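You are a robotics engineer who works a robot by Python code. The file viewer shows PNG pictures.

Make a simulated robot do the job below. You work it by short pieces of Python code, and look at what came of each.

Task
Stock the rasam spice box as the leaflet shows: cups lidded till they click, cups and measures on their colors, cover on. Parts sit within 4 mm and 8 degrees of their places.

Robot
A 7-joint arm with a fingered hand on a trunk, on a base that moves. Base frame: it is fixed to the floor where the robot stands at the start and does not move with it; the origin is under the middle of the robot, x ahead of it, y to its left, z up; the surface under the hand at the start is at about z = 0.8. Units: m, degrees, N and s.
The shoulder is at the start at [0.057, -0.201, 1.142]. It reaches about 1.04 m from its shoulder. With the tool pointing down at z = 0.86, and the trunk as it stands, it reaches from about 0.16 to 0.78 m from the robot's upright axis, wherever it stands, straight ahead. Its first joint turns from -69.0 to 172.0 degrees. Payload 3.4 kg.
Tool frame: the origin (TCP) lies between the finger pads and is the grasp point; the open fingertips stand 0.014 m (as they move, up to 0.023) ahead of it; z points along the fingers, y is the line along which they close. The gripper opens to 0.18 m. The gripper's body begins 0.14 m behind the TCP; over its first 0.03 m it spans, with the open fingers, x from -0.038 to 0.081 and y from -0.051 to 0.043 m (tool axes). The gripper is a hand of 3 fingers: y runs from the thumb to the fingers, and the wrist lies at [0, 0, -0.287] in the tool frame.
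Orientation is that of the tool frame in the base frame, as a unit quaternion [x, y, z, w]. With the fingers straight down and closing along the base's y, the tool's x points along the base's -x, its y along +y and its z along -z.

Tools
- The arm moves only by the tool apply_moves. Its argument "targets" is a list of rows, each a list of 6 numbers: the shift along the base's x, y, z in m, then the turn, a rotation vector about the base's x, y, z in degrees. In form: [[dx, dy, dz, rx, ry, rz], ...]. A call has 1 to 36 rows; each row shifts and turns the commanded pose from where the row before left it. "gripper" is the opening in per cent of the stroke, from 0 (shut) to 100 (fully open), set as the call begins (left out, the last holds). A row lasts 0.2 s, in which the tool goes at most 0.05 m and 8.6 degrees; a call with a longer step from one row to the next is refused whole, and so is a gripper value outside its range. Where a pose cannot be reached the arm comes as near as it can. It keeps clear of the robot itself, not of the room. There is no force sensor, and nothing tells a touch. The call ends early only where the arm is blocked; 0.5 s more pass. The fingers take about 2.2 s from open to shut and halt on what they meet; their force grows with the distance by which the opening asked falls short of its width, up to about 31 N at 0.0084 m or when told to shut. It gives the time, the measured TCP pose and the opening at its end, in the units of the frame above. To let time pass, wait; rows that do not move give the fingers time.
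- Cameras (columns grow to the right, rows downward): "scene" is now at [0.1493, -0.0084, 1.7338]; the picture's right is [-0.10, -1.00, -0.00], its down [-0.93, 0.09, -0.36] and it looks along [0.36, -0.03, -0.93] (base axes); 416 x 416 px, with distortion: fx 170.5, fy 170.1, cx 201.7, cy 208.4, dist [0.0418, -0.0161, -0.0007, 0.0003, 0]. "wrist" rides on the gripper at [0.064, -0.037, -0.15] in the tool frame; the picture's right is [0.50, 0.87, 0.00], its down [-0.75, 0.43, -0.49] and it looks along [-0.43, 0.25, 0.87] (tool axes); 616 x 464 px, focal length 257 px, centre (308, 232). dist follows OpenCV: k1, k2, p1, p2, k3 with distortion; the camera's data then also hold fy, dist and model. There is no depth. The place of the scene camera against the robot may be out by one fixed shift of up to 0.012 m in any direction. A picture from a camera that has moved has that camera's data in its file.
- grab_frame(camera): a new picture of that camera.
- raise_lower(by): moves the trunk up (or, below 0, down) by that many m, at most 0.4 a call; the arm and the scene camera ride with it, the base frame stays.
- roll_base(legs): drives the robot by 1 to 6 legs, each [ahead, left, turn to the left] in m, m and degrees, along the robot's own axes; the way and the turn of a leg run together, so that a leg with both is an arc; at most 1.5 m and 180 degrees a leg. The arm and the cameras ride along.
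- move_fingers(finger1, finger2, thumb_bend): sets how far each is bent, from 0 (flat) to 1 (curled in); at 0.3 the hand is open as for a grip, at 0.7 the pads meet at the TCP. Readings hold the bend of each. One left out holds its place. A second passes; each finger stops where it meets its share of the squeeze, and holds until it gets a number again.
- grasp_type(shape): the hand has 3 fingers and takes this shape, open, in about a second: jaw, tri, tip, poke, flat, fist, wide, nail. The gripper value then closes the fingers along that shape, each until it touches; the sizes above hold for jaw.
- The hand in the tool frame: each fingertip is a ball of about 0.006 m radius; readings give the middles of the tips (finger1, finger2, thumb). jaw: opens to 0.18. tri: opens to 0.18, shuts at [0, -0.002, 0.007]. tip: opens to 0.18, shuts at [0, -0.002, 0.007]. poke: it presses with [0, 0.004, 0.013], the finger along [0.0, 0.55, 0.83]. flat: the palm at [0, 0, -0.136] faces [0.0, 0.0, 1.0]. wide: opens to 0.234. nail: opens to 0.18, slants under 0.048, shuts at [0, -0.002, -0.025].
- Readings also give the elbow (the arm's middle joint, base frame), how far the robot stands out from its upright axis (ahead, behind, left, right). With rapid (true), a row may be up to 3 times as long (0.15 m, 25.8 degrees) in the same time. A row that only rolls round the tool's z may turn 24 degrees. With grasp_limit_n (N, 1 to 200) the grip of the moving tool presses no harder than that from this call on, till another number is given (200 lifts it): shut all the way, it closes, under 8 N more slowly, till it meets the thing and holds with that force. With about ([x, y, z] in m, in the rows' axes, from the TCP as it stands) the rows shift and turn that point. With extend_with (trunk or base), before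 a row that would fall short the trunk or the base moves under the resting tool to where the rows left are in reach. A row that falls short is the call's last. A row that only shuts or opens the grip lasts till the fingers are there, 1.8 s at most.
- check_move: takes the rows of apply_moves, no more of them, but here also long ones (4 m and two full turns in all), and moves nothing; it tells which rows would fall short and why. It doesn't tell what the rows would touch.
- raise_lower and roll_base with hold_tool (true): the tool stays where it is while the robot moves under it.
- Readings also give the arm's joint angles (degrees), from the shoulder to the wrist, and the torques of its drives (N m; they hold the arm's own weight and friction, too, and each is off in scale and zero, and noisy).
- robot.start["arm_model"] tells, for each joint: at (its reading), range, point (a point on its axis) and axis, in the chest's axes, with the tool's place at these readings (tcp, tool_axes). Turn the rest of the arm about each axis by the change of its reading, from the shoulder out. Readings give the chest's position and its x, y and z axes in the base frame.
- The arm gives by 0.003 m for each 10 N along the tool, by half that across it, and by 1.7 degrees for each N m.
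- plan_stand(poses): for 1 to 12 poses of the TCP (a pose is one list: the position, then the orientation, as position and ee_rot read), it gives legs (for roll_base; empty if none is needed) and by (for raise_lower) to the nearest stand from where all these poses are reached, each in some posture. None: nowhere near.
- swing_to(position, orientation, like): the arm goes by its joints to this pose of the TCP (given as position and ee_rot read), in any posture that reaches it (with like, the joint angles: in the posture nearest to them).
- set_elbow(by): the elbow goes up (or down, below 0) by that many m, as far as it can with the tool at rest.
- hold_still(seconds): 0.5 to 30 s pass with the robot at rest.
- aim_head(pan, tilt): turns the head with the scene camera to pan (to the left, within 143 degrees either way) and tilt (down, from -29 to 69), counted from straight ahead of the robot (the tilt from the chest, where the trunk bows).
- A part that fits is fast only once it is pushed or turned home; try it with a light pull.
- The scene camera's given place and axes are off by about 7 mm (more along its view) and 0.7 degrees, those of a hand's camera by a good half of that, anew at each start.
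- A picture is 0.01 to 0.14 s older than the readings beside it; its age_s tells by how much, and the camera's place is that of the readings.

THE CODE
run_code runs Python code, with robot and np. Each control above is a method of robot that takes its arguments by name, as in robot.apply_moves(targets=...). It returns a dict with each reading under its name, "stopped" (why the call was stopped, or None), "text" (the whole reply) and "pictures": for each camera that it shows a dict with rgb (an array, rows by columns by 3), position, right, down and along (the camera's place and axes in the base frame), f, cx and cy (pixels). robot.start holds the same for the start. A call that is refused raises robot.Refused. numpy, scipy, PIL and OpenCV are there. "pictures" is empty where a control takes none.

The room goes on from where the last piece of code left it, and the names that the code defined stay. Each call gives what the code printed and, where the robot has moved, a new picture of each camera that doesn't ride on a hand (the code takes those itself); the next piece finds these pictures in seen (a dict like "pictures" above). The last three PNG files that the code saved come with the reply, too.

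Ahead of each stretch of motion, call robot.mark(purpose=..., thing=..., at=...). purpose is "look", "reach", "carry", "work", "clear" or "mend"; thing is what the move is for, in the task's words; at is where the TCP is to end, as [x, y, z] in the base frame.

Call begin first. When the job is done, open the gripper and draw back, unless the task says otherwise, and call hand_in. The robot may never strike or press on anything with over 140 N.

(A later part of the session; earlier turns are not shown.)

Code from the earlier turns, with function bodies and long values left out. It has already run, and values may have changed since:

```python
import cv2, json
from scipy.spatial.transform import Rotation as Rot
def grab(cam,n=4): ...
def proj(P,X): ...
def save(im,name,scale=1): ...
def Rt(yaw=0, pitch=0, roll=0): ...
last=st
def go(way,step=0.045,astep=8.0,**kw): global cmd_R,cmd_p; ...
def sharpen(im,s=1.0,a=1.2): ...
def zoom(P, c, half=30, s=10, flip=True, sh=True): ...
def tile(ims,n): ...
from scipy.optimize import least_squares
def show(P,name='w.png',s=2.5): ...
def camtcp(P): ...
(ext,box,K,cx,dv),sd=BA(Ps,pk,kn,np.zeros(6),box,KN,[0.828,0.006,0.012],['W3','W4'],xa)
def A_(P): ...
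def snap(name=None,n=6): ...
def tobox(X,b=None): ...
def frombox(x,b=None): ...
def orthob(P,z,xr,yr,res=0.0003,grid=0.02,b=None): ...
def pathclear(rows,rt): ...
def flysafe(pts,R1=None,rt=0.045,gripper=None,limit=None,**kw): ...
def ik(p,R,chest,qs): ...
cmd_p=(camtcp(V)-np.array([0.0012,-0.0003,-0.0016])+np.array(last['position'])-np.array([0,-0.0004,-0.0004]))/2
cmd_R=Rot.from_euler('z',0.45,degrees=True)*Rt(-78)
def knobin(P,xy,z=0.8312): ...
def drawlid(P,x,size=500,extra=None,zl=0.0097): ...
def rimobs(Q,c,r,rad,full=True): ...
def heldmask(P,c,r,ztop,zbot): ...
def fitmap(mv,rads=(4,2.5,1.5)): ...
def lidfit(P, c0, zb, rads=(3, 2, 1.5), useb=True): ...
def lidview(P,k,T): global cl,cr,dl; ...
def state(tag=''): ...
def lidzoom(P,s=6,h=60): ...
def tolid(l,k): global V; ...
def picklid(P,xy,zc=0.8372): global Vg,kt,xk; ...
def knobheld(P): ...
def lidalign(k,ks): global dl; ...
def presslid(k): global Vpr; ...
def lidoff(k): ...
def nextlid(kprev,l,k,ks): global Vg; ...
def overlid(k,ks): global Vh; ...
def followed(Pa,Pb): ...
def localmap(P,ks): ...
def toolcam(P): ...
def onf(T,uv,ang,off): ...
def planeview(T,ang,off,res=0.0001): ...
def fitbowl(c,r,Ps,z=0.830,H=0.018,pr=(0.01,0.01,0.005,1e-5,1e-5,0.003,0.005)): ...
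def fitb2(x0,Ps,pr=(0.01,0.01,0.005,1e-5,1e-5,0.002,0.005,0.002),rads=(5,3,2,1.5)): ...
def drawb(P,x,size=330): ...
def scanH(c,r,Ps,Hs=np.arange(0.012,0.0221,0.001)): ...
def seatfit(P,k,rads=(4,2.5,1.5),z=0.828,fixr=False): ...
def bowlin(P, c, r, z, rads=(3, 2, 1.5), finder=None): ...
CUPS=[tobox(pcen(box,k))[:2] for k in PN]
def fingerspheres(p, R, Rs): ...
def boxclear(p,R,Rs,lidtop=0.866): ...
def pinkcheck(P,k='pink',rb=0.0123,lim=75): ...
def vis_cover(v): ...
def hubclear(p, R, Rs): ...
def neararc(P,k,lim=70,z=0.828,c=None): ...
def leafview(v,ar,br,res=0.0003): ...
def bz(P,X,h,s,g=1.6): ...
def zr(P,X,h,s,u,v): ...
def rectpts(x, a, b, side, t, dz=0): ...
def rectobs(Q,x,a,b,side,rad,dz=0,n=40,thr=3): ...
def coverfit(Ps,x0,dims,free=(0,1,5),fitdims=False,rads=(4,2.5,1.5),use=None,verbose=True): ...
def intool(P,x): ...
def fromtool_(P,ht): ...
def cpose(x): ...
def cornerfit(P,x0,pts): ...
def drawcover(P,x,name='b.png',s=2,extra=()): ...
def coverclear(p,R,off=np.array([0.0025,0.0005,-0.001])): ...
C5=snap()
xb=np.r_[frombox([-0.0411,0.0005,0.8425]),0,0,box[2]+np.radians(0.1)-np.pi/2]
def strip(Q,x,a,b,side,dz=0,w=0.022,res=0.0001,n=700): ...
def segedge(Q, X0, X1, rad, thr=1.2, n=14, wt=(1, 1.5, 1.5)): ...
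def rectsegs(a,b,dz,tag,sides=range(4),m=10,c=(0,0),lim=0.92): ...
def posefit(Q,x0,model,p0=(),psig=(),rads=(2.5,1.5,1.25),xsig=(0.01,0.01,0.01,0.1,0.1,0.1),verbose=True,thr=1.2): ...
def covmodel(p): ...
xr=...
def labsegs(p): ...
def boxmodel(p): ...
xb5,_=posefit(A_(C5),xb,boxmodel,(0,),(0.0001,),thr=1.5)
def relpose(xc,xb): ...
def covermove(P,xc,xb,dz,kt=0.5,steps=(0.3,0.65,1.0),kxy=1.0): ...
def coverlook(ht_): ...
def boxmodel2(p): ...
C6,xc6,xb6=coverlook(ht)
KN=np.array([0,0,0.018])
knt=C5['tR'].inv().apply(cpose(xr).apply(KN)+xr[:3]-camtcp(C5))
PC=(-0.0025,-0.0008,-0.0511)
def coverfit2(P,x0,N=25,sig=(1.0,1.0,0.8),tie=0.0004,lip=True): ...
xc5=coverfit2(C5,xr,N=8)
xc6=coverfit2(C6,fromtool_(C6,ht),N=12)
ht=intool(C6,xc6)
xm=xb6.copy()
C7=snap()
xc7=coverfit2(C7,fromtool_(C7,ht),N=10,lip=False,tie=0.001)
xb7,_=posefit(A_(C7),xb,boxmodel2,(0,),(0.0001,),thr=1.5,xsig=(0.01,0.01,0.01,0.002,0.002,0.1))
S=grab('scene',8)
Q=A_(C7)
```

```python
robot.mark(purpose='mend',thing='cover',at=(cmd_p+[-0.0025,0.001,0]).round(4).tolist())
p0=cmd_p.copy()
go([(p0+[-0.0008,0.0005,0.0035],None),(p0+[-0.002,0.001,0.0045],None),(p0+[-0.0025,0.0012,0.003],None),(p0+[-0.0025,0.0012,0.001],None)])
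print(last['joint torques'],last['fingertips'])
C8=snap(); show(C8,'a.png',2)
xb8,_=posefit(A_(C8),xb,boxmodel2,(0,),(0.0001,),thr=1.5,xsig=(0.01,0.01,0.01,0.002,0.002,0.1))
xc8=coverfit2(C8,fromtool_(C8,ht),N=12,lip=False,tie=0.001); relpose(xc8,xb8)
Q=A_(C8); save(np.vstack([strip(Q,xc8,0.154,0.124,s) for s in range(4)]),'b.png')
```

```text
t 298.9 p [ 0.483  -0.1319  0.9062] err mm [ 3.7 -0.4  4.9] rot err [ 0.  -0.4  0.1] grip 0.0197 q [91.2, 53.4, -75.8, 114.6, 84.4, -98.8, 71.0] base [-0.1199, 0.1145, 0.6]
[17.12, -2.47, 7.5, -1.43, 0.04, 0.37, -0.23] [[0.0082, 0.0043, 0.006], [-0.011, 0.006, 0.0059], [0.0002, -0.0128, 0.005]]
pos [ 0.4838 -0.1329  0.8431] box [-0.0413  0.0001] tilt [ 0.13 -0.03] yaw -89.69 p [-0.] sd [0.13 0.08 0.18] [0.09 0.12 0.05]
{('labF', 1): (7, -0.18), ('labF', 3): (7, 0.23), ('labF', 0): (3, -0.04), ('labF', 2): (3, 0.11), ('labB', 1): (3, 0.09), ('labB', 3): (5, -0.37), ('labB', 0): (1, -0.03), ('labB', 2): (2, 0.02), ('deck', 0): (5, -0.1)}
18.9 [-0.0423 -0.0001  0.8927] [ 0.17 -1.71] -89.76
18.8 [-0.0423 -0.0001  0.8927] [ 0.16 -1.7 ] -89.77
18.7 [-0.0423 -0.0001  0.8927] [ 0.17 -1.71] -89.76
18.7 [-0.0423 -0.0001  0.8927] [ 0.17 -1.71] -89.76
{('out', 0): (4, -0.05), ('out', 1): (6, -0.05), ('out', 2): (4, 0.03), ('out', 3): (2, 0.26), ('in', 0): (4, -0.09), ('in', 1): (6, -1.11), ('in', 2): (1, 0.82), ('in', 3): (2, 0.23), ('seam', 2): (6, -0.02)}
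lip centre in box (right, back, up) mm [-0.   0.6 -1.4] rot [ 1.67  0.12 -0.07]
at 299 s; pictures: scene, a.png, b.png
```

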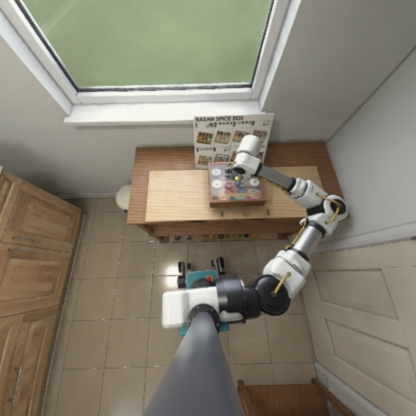

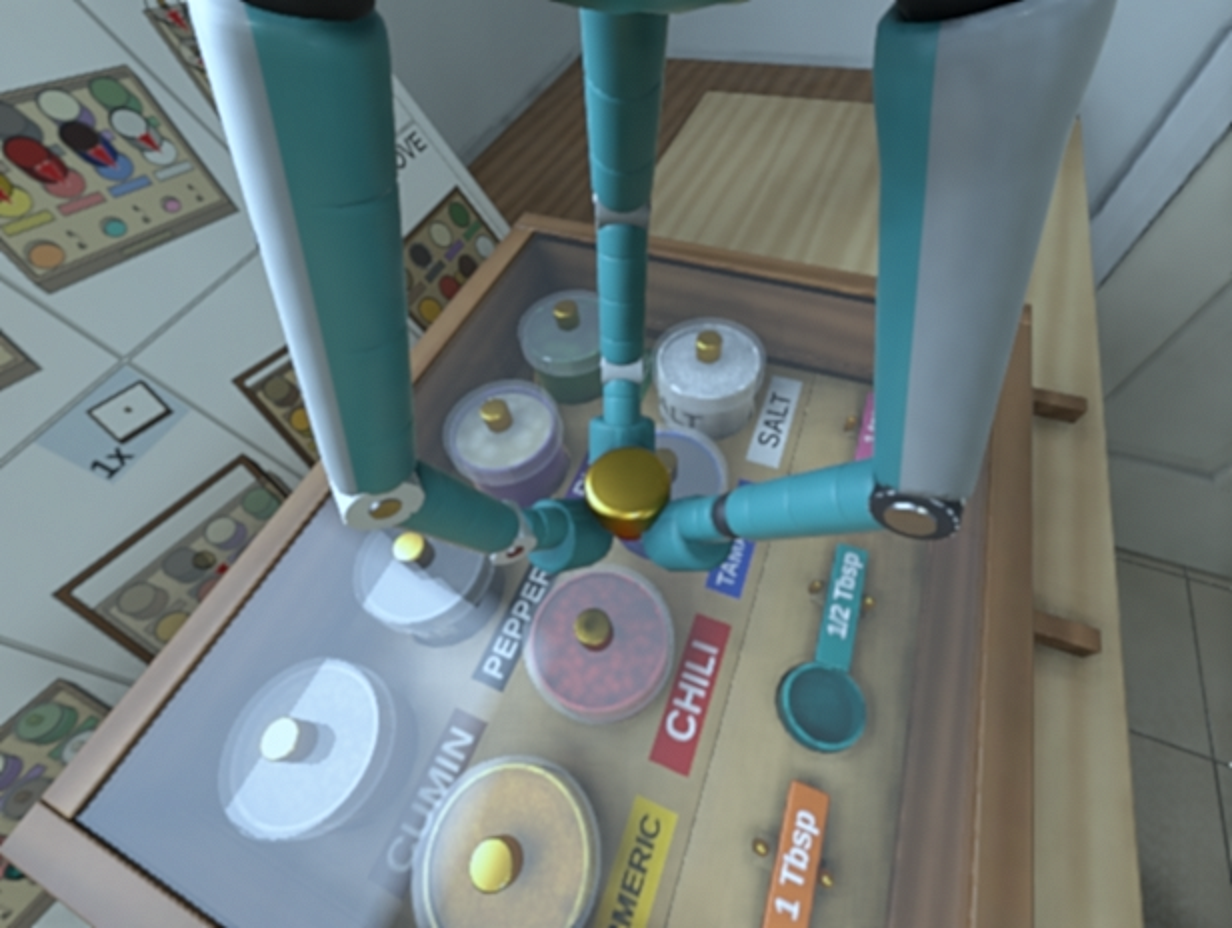

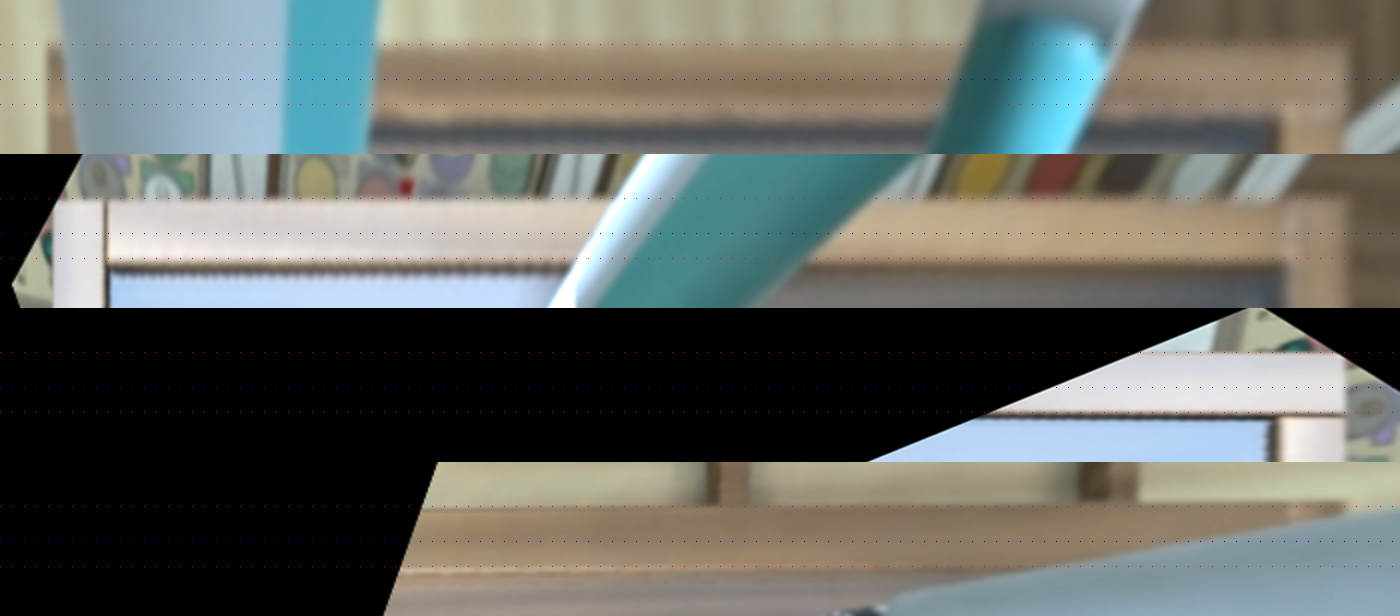

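```python
def coverfit3(P,x0,tie=0.002,verbose=True):
    Q=A_(P); Q['mask']=cv2.erode(P['mask'],np.ones((7,7),np.uint8)); K=camtcp(P)+P['tR'].apply(knt)
    M=rectsegs(0.154,0.124,-0.0003,'out',sides=(0,1,3),m=24,lim=0.97)+rectsegs(0.154,0.124,-0.0003,'out',sides=(2,),m=40,lim=0.97)[24:]
    Q2=dict(Q); Q2['mask']=np.zeros_like(P['mask'])
    ex=rectsegs(0.154,0.124,-0.0003,'far',sides=(3,),m=24,lim=0.97)[17:]; M=M+ex
    X0=np.array([m[1] for m in M]); X1=np.array([m[2] for m in M]); x=np.array(x0,float)
    for rad in (2,1.5,1.25):
        R=cpose(x); A0,A1=R.apply(X0)+x[:3],R.apply(X1)+x[:3]; ob=[(i,segedge(Q2 if M[i][0][0]=='far' else Q,A0[i],A1[i],rad,2,n=8)) for i in range(len(M))]; ob=[(i,o) for i,o in ob if o]
        I=[i for i,_ in ob]; E=np.array([o[0] for _,o in ob]); Nn=np.array([o[1] for _,o in ob])
        def f(u):
            R=cpose(u); return np.r_[(((proj(Q,R.apply(X0[I])+u[:3])+proj(Q,R.apply(X1[I])+u[:3]))/2-E)*Nn).sum(1),(cpose(u).apply(KN)+u[:3]-K)/tie*0.2]
        o=least_squares(f,x,loss='soft_l1',f_scale=0.25,x_scale=0.001); x=o.x
    tags=[M[i][0] for i in I]
    if verbose: print(tobox(x[:3]),np.degrees(x[3:5]).round(2),round(np.degrees(x[5]-box[2]),2),'knob',(P['tR'].inv().apply(cpose(x).apply(KN)+x[:3]-camtcp(P))*1000).round(1),{t:np.round([o.fun[j] for j in range(len(I)) if tags[j]==t],1).tolist() for t in dict.fromkeys(tags)})
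    return x
for P,x_,b_ in ((C5,xc5,xb5),(C6,xc6,xb6),(C7,xc7,xb7),(C8,xc8,xb8)):
    for tie in (0.0004,0.003): x3=coverfit3(P,x_,tie,verbose=tie>0.001); relpose(x3,b_)
Q=A_(C8); save(np.vstack([strip(Q,x3,0.154,0.124,s) for s in range(4)]),'b.png')
```

```text
lip centre in box (right, back, up) mm [-1.3 -0.5 46.4] rot [-0.86  0.18  0.7 ]
[-0.0414  0.001   0.9412] [0.09 0.56] -89.02 knob [-0.5  0.6 -5.3] {('out', 0): [-0.0, -0.1, -0.1, -0.1, -0.2, -0.1, -0.1, -0.1, -0.0, -0.0, -0.1, -0.1, -0.2], ('out', 1): [0.1, 0.4, -0.0, -0.0, -0.1, -0.0, -0.4, -0.1, -0.4, -0.3, -0.3, -0.5, -0.2, 0.1, 0.0, -0.5], ('out', 3): [0.2, 0.2, 0.1, -0.0, -0.1, -0.2], ('out', 2): [-0.2, 0.0, 0.2, 0.2, 0.1], ('far', 3): [0.1, 0.0, -0.0, 0.0, 0.1, 0.0, 0.2]}
lip centre in box (right, back, up) mm [-1.3 -0.5 46.4] rot [-0.86  0.18  0.7 ]
lip centre in box (right, back, up) mm [ 0.1 -0.3  9. ] rot [ 0.45 -0.49  0.31]
[-0.0406  0.0011  0.9027] [-0.44 -0.47] -89.6 knob [-1.   0.9 -5.5] {('out', 0): [-0.0, -0.1, -0.1, -0.1, -0.1, -0.1, -0.1, -0.1, -0.1, -0.1, 0.0, -0.2, -0.2], ('out', 1): [0.2, -0.1, 0.1, -0.0, -0.1, -0.0, 0.2, -0.4, -0.4, -0.5, -0.4, -0.5, -0.1, 0.0, -0.6], ('out', 3): [0.0, 0.0, -0.1, 0.1, 0.1], ('out', 2): [0.9, -0.1, 0.2, 0.1, -0.3], ('far', 3): [0.0, 0.1, 0.3, 0.1, 0.0, -0.1, -0.0]}
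lip centre in box (right, back, up) mm [ 0.1 -0.3  9. ] rot [ 0.44 -0.49  0.31]
lip centre in box (right, back, up) mm [ 0.4  1.7 -1.1] rot [ 1.62 -0.19 -0.2 ]
[-0.0414 -0.0012  0.8935] [-0.14 -1.61] -90.02 knob [-1.   0.1 -6.1] {('out', 0): [-0.1, -0.1, -0.1, -0.1, -0.1, -0.1, -0.1, -0.1, -0.1, -0.0, -0.1, -0.1, -0.1], ('out', 1): [0.1, 0.2, -0.1, -0.1, 0.0, -0.1, 0.1, -0.3, -0.3, -0.5, -0.5, -0.4, 0.0, 0.2, -0.3], ('out', 3): [0.0, 0.2, 0.3, 0.3, -0.2, -0.5, 0.1], ('out', 2): [-0.6, 0.6, 0.6, -0.0], ('far', 3): [-0.0, -0.3, 0.1, 0.0, 0.1, 0.1, 0.2]}
lip centre in box (right, back, up) mm [ 0.4  1.7 -1.1] rot [ 1.64 -0.19 -0.2 ]
lip centre in box (right, back, up) mm [-0.8  0.5 -1.2] rot [ 1.48 -0.09 -0.34]
[-0.0422  0.0009  0.8928] [-0.03 -1.53] -90.03 knob [-1.  -0.  -5.8] {('out', 0): [-0.1, -0.1, -0.1, -0.1, -0.1, -0.1, -0.0, -0.1, -0.1, -0.0, -0.1, -0.1, -0.1], ('out', 1): [0.1, 0.2, -0.1, -0.1, -0.0, -0.1, 0.4, -0.2, -0.5, -0.6, -0.5, -0.4, -0.1, 0.1, -0.4], ('out', 3): [-0.0, 0.0, 0.2, 0.3, 0.3, -0.2, 0.1, -0.2], ('out', 2): [-0.7, 0.7, 0.6, 0.0], ('far', 3): [-0.2, -0.3, 0.5, -0.0, 0.1, 0.1, 0.2]}
lip centre in box (right, back, up) mm [-0.8  0.5 -1.2] rot [ 1.51 -0.09 -0.34]
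at 299 s; pictures: b.png
```

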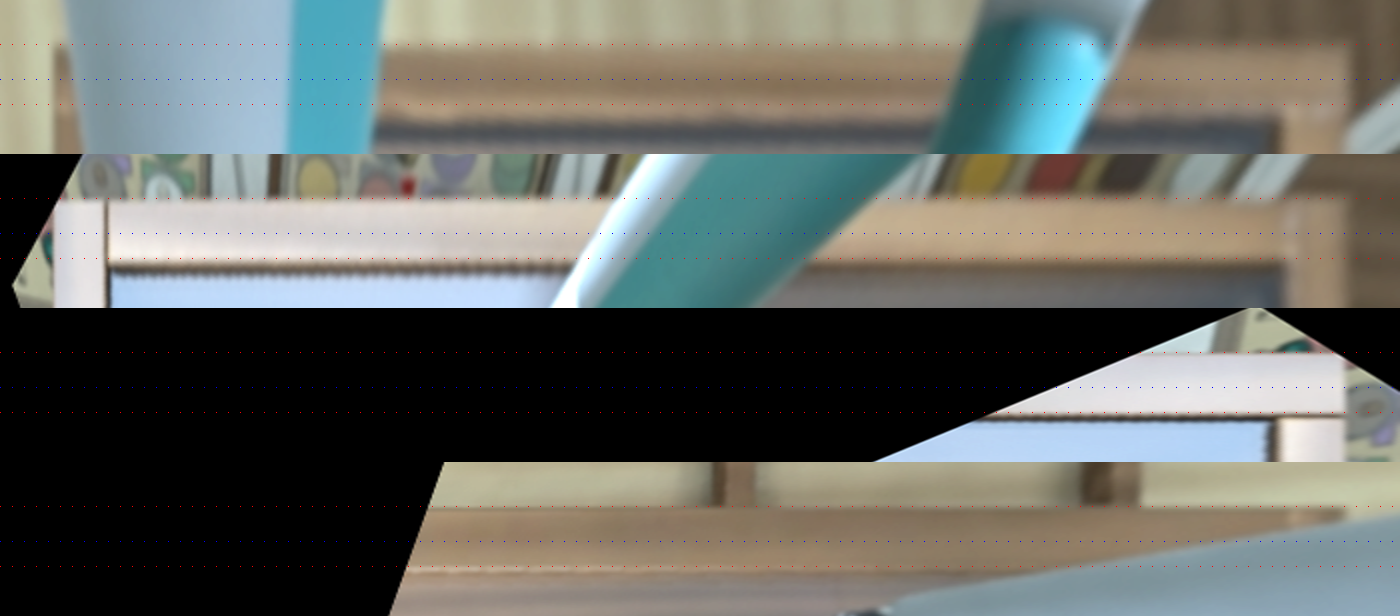

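```python
p0=cmd_p.copy(); R1=Rot.from_euler('z',0.45,degrees=True)*cmd_R
go([(p0+[-0.0005,-0.0002,0.003],R1),(p0+[-0.0012,-0.0005,0.004],R1),(p0+[-0.0012,-0.0005,0.002],R1),(p0+[-0.0012,-0.0005,0.0],R1)])
print(last['joint torques'],last['fingertips'])
def cl(xg):
    P=snap(); b_,_=posefit(A_(P),xb,boxmodel2,(0,),(0.0001,),thr=1.5,xsig=(0.01,0.01,0.01,0.002,0.002,0.1))
    x_=coverfit2(P,xg(P),N=12,lip=False,tie=0.001); x_=coverfit3(P,x_); relpose(x_,b_)
    save(np.vstack([strip(A_(P),x_,0.154,0.124,s) for s in range(4)]),'b.png'); show(P,'a.png',2); return P,x_,b_
C9,xc9,xb9=cl(lambda P:fromtool_(P,ht))
```

```text
t 300.0 p [ 0.482  -0.1304  0.9025] err mm [3.9 1.6 1.2] rot err [ 0.1 -0.   0. ] grip 0.0194 q [91.0, 53.5, -75.8, 114.6, 84.6, -98.7, 70.6] base [-0.1199, 0.1146, 0.6]
[18.99, -0.96, 10.41, -1.6, -0.42, -0.3, -0.29] [[0.0082, 0.0043, 0.006], [-0.0095, 0.0063, 0.0057], [0.0002, -0.0128, 0.005]]
pos [ 0.4854 -0.1328  0.843 ] box [-0.0398  0.0003] tilt [ 0.1  -0.06] yaw -89.8 p [-0.0007] sd [0.2  0.08 0.26] [0.12 0.14 0.06]
{('labF', 1): (7, -0.13), ('labF', 3): (7, 0.29), ('labF', 0): (3, -0.08), ('labF', 2): (3, 0.22), ('labB', 1): (3, -0.01), ('labB', 3): (6, -0.94), ('labB', 0): (1, -0.03), ('labB', 2): (1, 0.03), ('deck', 0): (6, -0.08), ('deck', 3): (3, -0.01)}
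17.9 [-0.0423  0.0007  0.8898] [ 0.14 -0.32] -89.72
17.8 [-0.0424  0.0007  0.8898] [ 0.13 -0.31] -89.73
17.8 [-0.0423  0.0007  0.8898] [ 0.13 -0.3 ] -89.73
17.8 [-0.0423  0.0007  0.8898] [ 0.13 -0.3 ] -89.73
{('out', 0): (4, -0.06), ('out', 1): (6, -0.03), ('out', 2): (4, -0.16), ('out', 3): (2, 0.28), ('in', 0): (5, 0.13), ('in', 1): (6, -0.81), ('in', 2): (2, 0.96), ('in', 3): (2, -1.04), ('seam', 2): (6, -0.01)}
[-0.0423  0.0018  0.89  ] [-0.06 -0.16] -89.95 knob [-0.6  0.3 -5.7] {('out', 0): [-0.0, -0.1, -0.1, -0.0, -0.1, -0.1, -0.1, -0.1, -0.1, 0.0, -0.0, -0.0, -0.1], ('out', 1): [0.1, 0.1, 0.0, -0.1, -0.0, -0.1, 0.1, -0.3, -0.4, -0.3, -0.2, -0.0, -0.1, 0.3, -0.4], ('out', 3): [0.0, 0.1, 0.0, 0.1, -0.5, 0.4], ('out', 2): [-0.3, -0.2, 0.8, 0.7, 0.1], ('far', 3): [0.0, -0.0, -0.1, 0.1, 0.0, -0.0, 0.0]}
lip centre in box (right, back, up) mm [-1.5 -2.4 -4. ] rot [ 0.11 -0.15 -0.15]
at 300 s; pictures: scene, b.png, a.png
```

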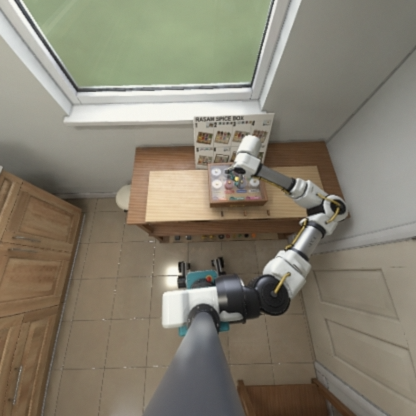

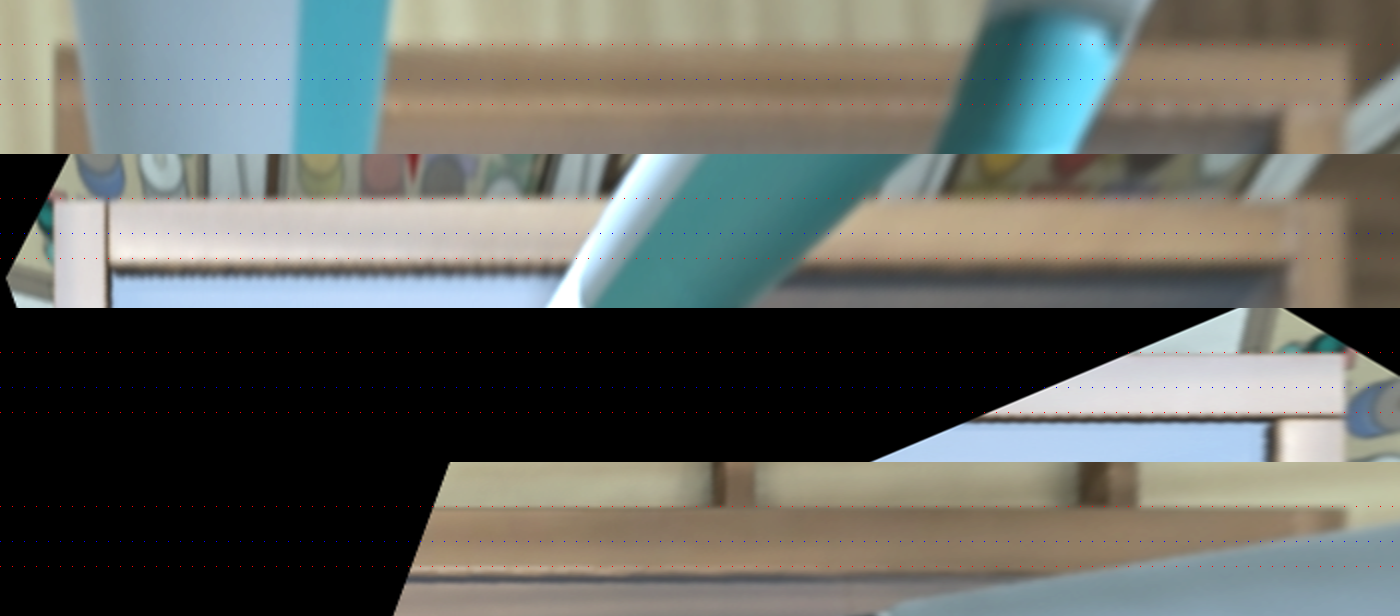

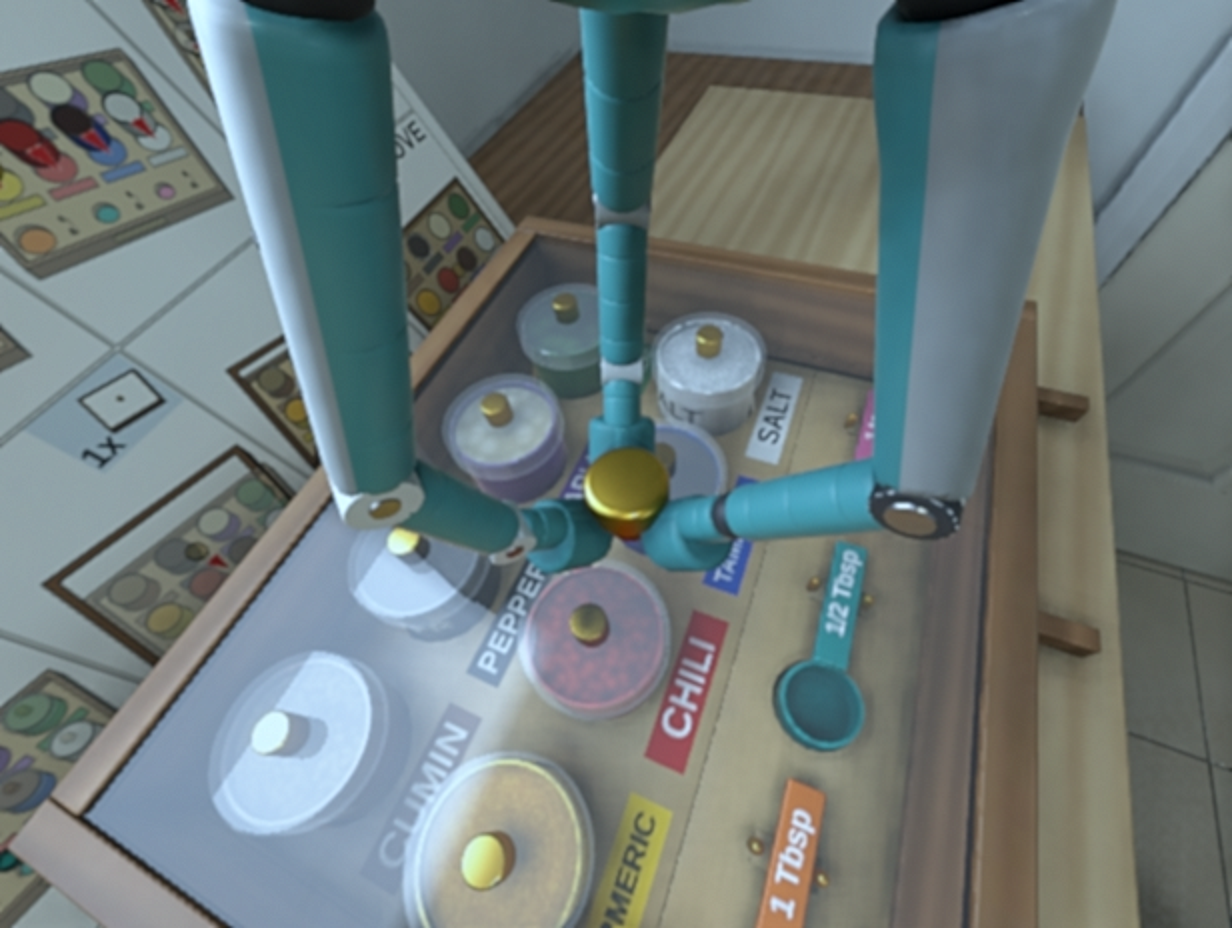

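```python
def boxmodel2(p): return labsegs(p)+rectsegs(0.147,0.117,-0.0145,'deck',m=12,sides=(0,))
robot.mark(purpose='work',thing='cover',at=(cmd_p+[0.0012,-0.0005,-0.004]).round(4).tolist())
p0=cmd_p.copy(); go([(p0+[0.0008,-0.0004,-0.002],None),(p0+[0.0012,-0.0006,-0.004],None)]); print(last['joint torques'])
b9,_=posefit(A_(C9),xb,boxmodel2,(0,),(0.0001,),thr=1.5,xsig=(0.01,0.01,0.01,0.002,0.002,0.1),verbose=False); relpose(xc9,b9)
ht9=intool(C9,xc9); C10,xc10,xb10=cl(lambda P:fromtool_(P,ht9))
```

```text
t 300.9 p [ 0.4824 -0.1304  0.902 ] err mm [3.1 2.2 4.7] rot err [ 0.1 -0.   0. ] grip 0.0198 q [90.8, 53.4, -75.8, 114.2, 84.4, -98.6, 70.3] base [-0.12, 0.1146, 0.6]
[15.5, -0.81, 6.5, -2.79, -0.43, 0.12, -0.47]
lip centre in box (right, back, up) mm [-1.5 -1.7 -4.1] rot [ 0.15 -0.21 -0.18]
pos [ 0.4849 -0.1327  0.8431] box [-0.0403  0.0003] tilt [ 0.15 -0.01] yaw -89.76 p [0.] sd [0.13 0.09 0.28] [0.14 0.11 0.06]
{('labF', 1): (7, -0.13), ('labF', 3): (7, 0.23), ('labF', 0): (3, -0.12), ('labF', 2): (3, 0.15), ('labB', 1): (3, 0.0), ('labB', 3): (4, -0.35), ('labB', 0): (1, -0.03), ('labB', 2): (1, 0.09), ('deck', 0): (5, -0.1)}
17.9 [-0.0424  0.0008  0.8898] [ 0.14 -0.35] -89.74
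17.9 [-0.0424  0.0007  0.8898] [ 0.14 -0.36] -89.74
17.8 [-0.0424  0.0008  0.8898] [ 0.14 -0.36] -89.74
17.8 [-0.0424  0.0008  0.8898] [ 0.14 -0.36] -89.74
{('out', 0): (4, -0.03), ('out', 1): (6, -0.04), ('out', 2): (4, -0.1), ('out', 3): (2, 0.18), ('in', 0): (5, -0.06), ('in', 1): (6, -1.25), ('in', 2): (2, 1.08), ('in', 3): (2, -1.03), ('seam', 2): (6, -0.05)}
[-0.0422  0.0018  0.8901] [-0.05 -0.14] -89.94 knob [-0.6  0.2 -6.2] {('out', 0): [-0.1, -0.1, -0.1, -0.1, -0.1, -0.1, -0.1, 0.0, -0.0, 0.0, 0.0, -0.1, -0.1], ('out', 1): [0.1, 0.1, 0.0, -0.0, -0.0, -0.1, -0.1, 0.1, -0.2, -0.4, -0.3, -0.2, 0.0, -0.2, 0.3, -0.2], ('out', 3): [0.3, 0.1, -0.0, 0.0, -0.5, 0.1], ('out', 2): [-0.4, -0.2, 0.8, 0.7, 0.1], ('far', 3): [-0.0, -0.2, 0.2, -0.0, 0.1, 0.0, 0.1]}
lip centre in box (right, back, up) mm [-1.5 -1.7 -4. ] rot [ 0.15 -0.19 -0.19]
at 301 s; pictures: scene, b.png, a.png
```

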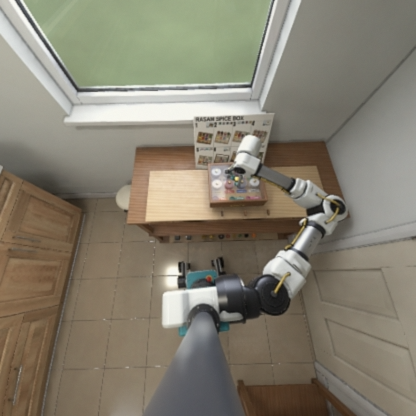

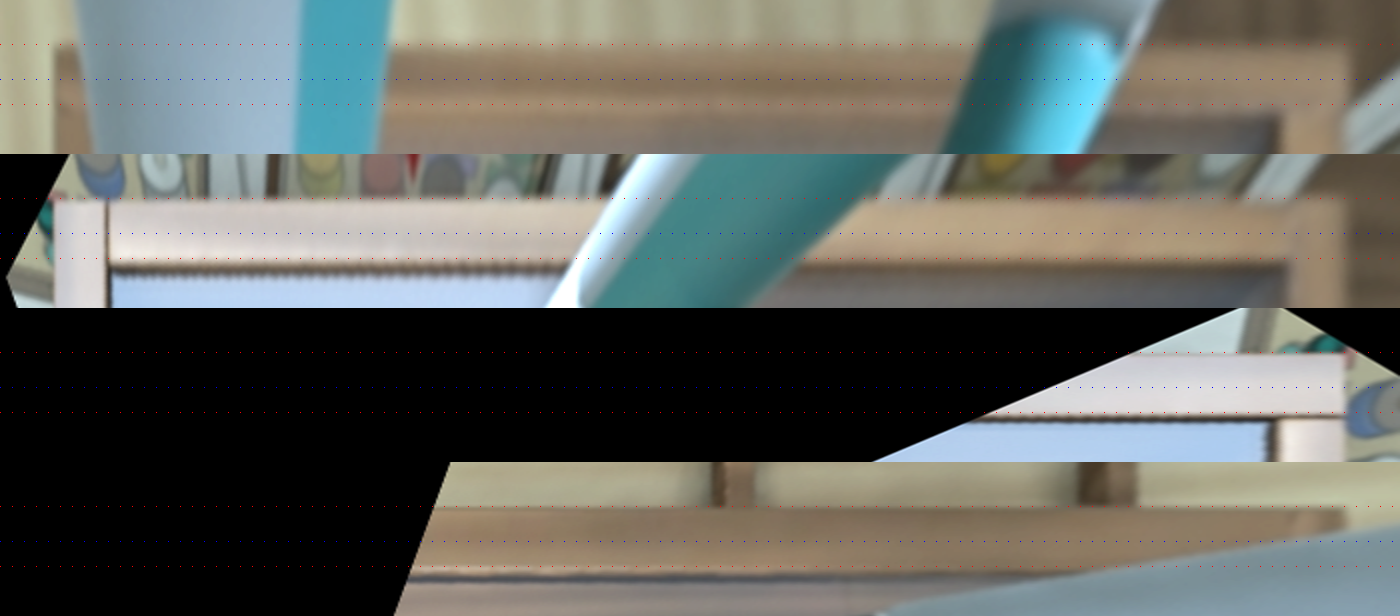

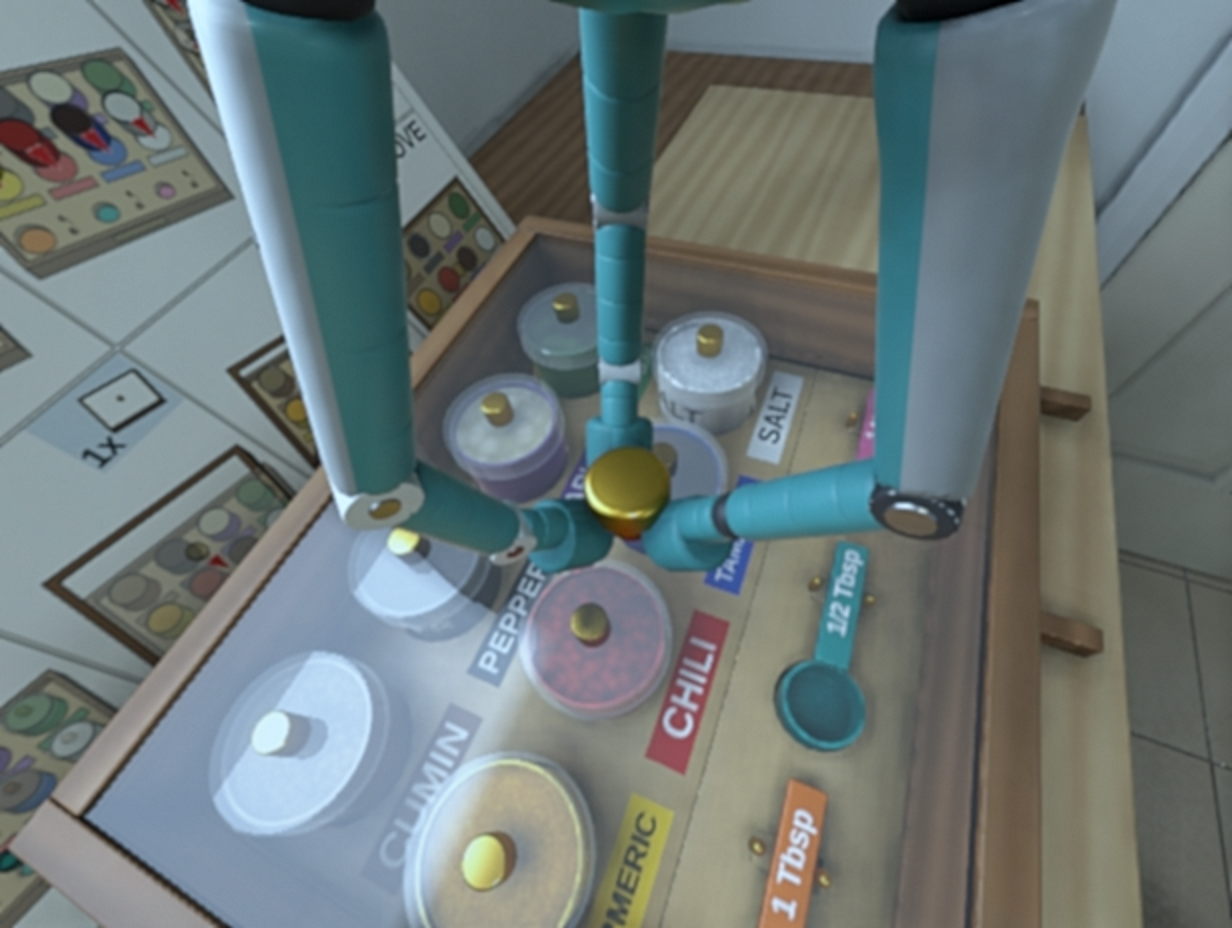

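```python
p0=cmd_p.copy(); end=np.array([0.33,-0.10,1.0])
robot.mark(purpose='clear',thing='cover',at=end.tolist())
go([(p0+[0.0005,0.001,0.0035],None),(p0+[0.0008,0.0015,0.0055],None),(p0+[0.0008,0.0015,0.006],None),(p0+[0.0008,0.0015,0.0065],None),(p0+[0.0008,0.0015,0.011],None),(p0+[0.0008,0.0015,0.024],None),(p0+[0.0008,0.0015,0.045],None)],gripper=24)
C11=snap(); print(last['fingertips'])
flysafe([cmd_p+[-0.03,0.005,0.05],end],Rt(-45,8),rt=0.096,gripper=100,v0=0.015,v1=0.01,rad=0.04,rwin=(0.1,0.9))
C12=snap(); show(C11,'a.png',2); show(C12,'b.png',2)
```

```text
t 303.0 p [ 0.4815 -0.1295  0.942 ] err mm [ 1.4  1.6 -0.3] rot err [0.1 0.2 0. ] grip 0.0421 q [95.3, 52.8, -75.0, 113.4, 88.5, -101.7, 70.4] base [-0.1199, 0.1146, 0.6]
[[0.0236, 0.0132, 0.0078], [-0.0245, 0.0154, 0.0078], [-0.0001, -0.0278, 0.0077]]
clearance leaflet/sill/wall mm [136. 247. 270.]
t 305.3 p [ 0.3322 -0.098   0.9997] err mm [ 2.2  2.  -0.3] rot err [-0.  -0.2  0.2] grip 0.1793 q [100.9, 62.2, -65.7, 140.1, 104.3, -104.8, 34.4] base [-0.12, 0.1146, 0.6]
at 305 s; pictures: scene, a.png, b.png
```

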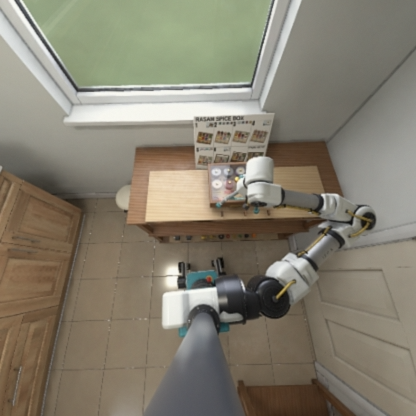

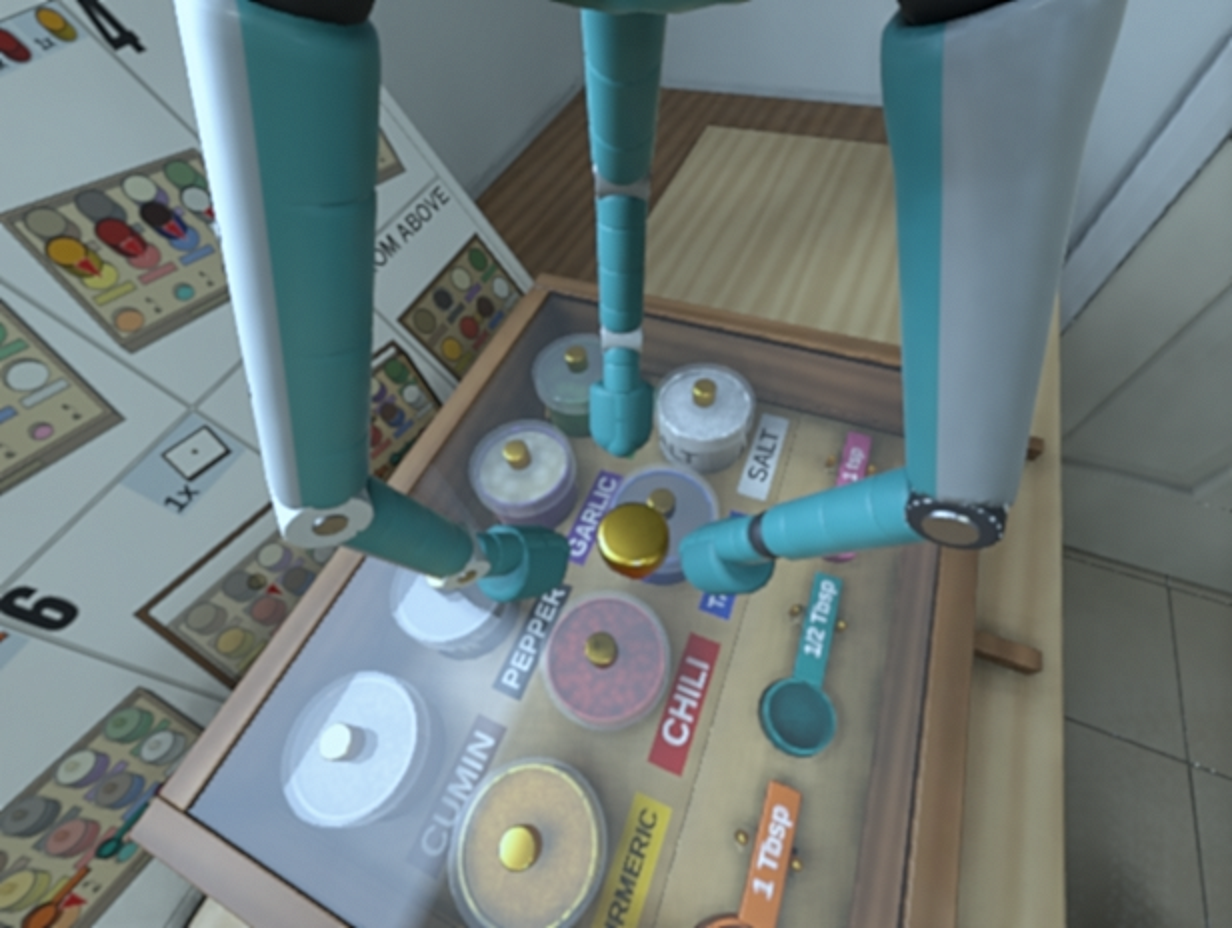

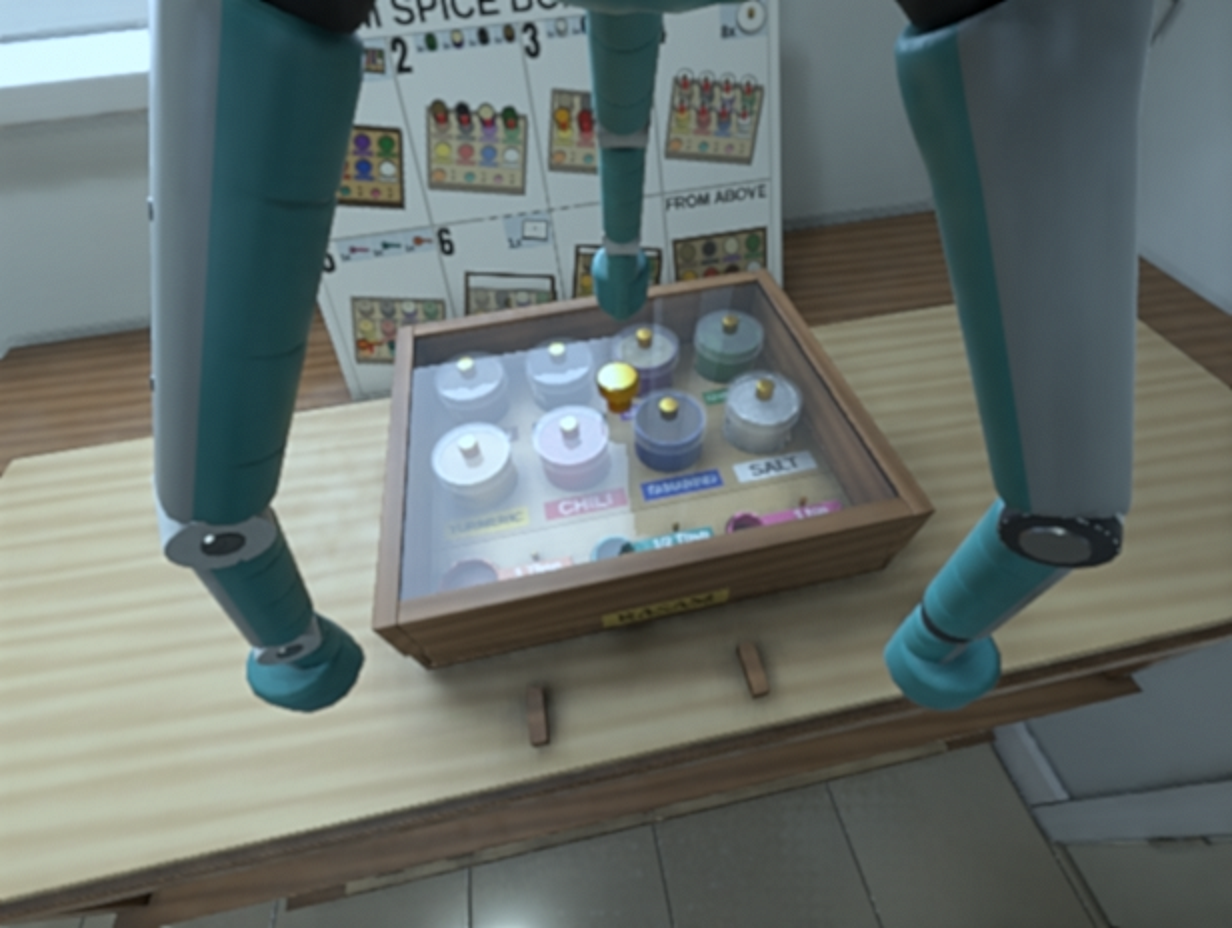

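```python
Q=A_(C12); ys=np.arange(0.17,-0.17,-0.00025); zs=np.arange(0.905,0.80,-0.00025); Z,Y=np.meshgrid(zs,ys,indexing='ij')
X=np.stack(frombox([np.full_like(Y,-0.166),Y,Z]),-1); uv=proj(Q,X).astype(np.float32)
im=np.clip(cv2.remap(sharpen(Q['rgb']),uv[...,0],uv[...,1],cv2.INTER_CUBIC)*2.4,0,255).astype(np.uint8)
for z in (0.8115,0.8425,0.888): im[int((0.905-z)/0.00025),::14]=(0,255,255)
save(im,'a.png')
b11,_=posefit(A_(C11),xb,boxmodel2,(0,),(0.0001,),thr=1.5,xsig=(0.01,0.01,0.01,0.002,0.002,0.1))
knt0=knt.copy(); knt=C11['tR'].inv().apply(xc10[:3]+KN-camtcp(C11)); x11=coverfit3(C11,xc10,tie=0.01); x11=coverfit3(C11,x11,tie=0.01); relpose(x11,b11); knt=knt0
save(orthob(A_(C11),0.8325,(-0.17,0.09),(-0.16,0.16),0.00025,0.02),'b.png')
im=orthob(A_(C12),0.877,(-0.17,0.09),(-0.16,0.16),0.00025,0.0)
for q in CUPS: cv2.circle(im,(int((0.16-q[1])/0.00025),int((0.09-q[0])/0.00025)),16,(255,0,0),1)
save(im,'c.png')
```

```text
pos [ 0.4835 -0.1338  0.8426] box [-0.0417 -0.0008] tilt [ 0.23 -0.03] yaw -89.72 p [-0.] sd [0.14 0.1  0.24] [0.12 0.12 0.05]
{('labF', 1): (8, -0.22), ('labF', 3): (7, 0.36), ('labF', 0): (3, -0.05), ('labF', 2): (2, 0.16), ('labB', 3): (9, 0.0), ('labB', 0): (2, 0.44), ('labB', 2): (3, 0.11), ('labB', 1): (3, -0.07), ('deck', 0): (5, -0.11)}
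[-0.0433  0.0011  0.89  ] [-0.26 -0.05] -90.11 knob [ 0.  -2.9 32. ] {('out', 0): [0.1, 0.0, -0.1, -0.1, -0.1, -0.1, -0.1, -0.1, -0.2, -0.1, -0.3, -0.2, -0.2, -0.4], ('out', 1): [-0.0, 0.2, 0.1, -0.1, 0.0, -0.0, -0.1, -0.5, -0.3, -0.0, -0.1, -0.1, -0.2, -0.3, -0.3, -0.5, -0.2, -0.2], ('out', 3): [-0.1, -0.2, 1.2, 1.0, 0.2, -0.1, 0.3], ('out', 2): [-0.1, -0.1, 0.3, 0.9, 1.1, -0.8, 0.2, -0.0], ('far', 3): [0.8]}
[-0.0433  0.0011  0.89  ] [-0.24 -0.04] -90.1 knob [ 0.  -2.9 32. ] {('out', 0): [0.1, 0.0, -0.1, -0.1, -0.1, -0.1, -0.1, -0.1, -0.2, -0.1, -0.2, -0.2, -0.2, -0.4], ('out', 1): [0.0, 0.2, 0.1, -0.1, 0.0, -0.0, -0.1, -0.6, -0.3, -0.1, -0.2, -0.1, -0.2, -0.3, -0.3, -0.5, -0.0, -0.2], ('out', 3): [-0.1, -0.3, 1.1, 1.0, 0.2, -0.1, 0.3], ('out', 2): [-0.1, -0.1, 0.3, 1.0, 1.1, -0.8, 0.2, -0.0], ('far', 3): [0.8]}
lip centre in box (right, back, up) mm [-1.6 -1.5 -3.6] rot [ 0.03 -0.47 -0.38]
at 305 s; pictures: a.png, b.png, c.png
```

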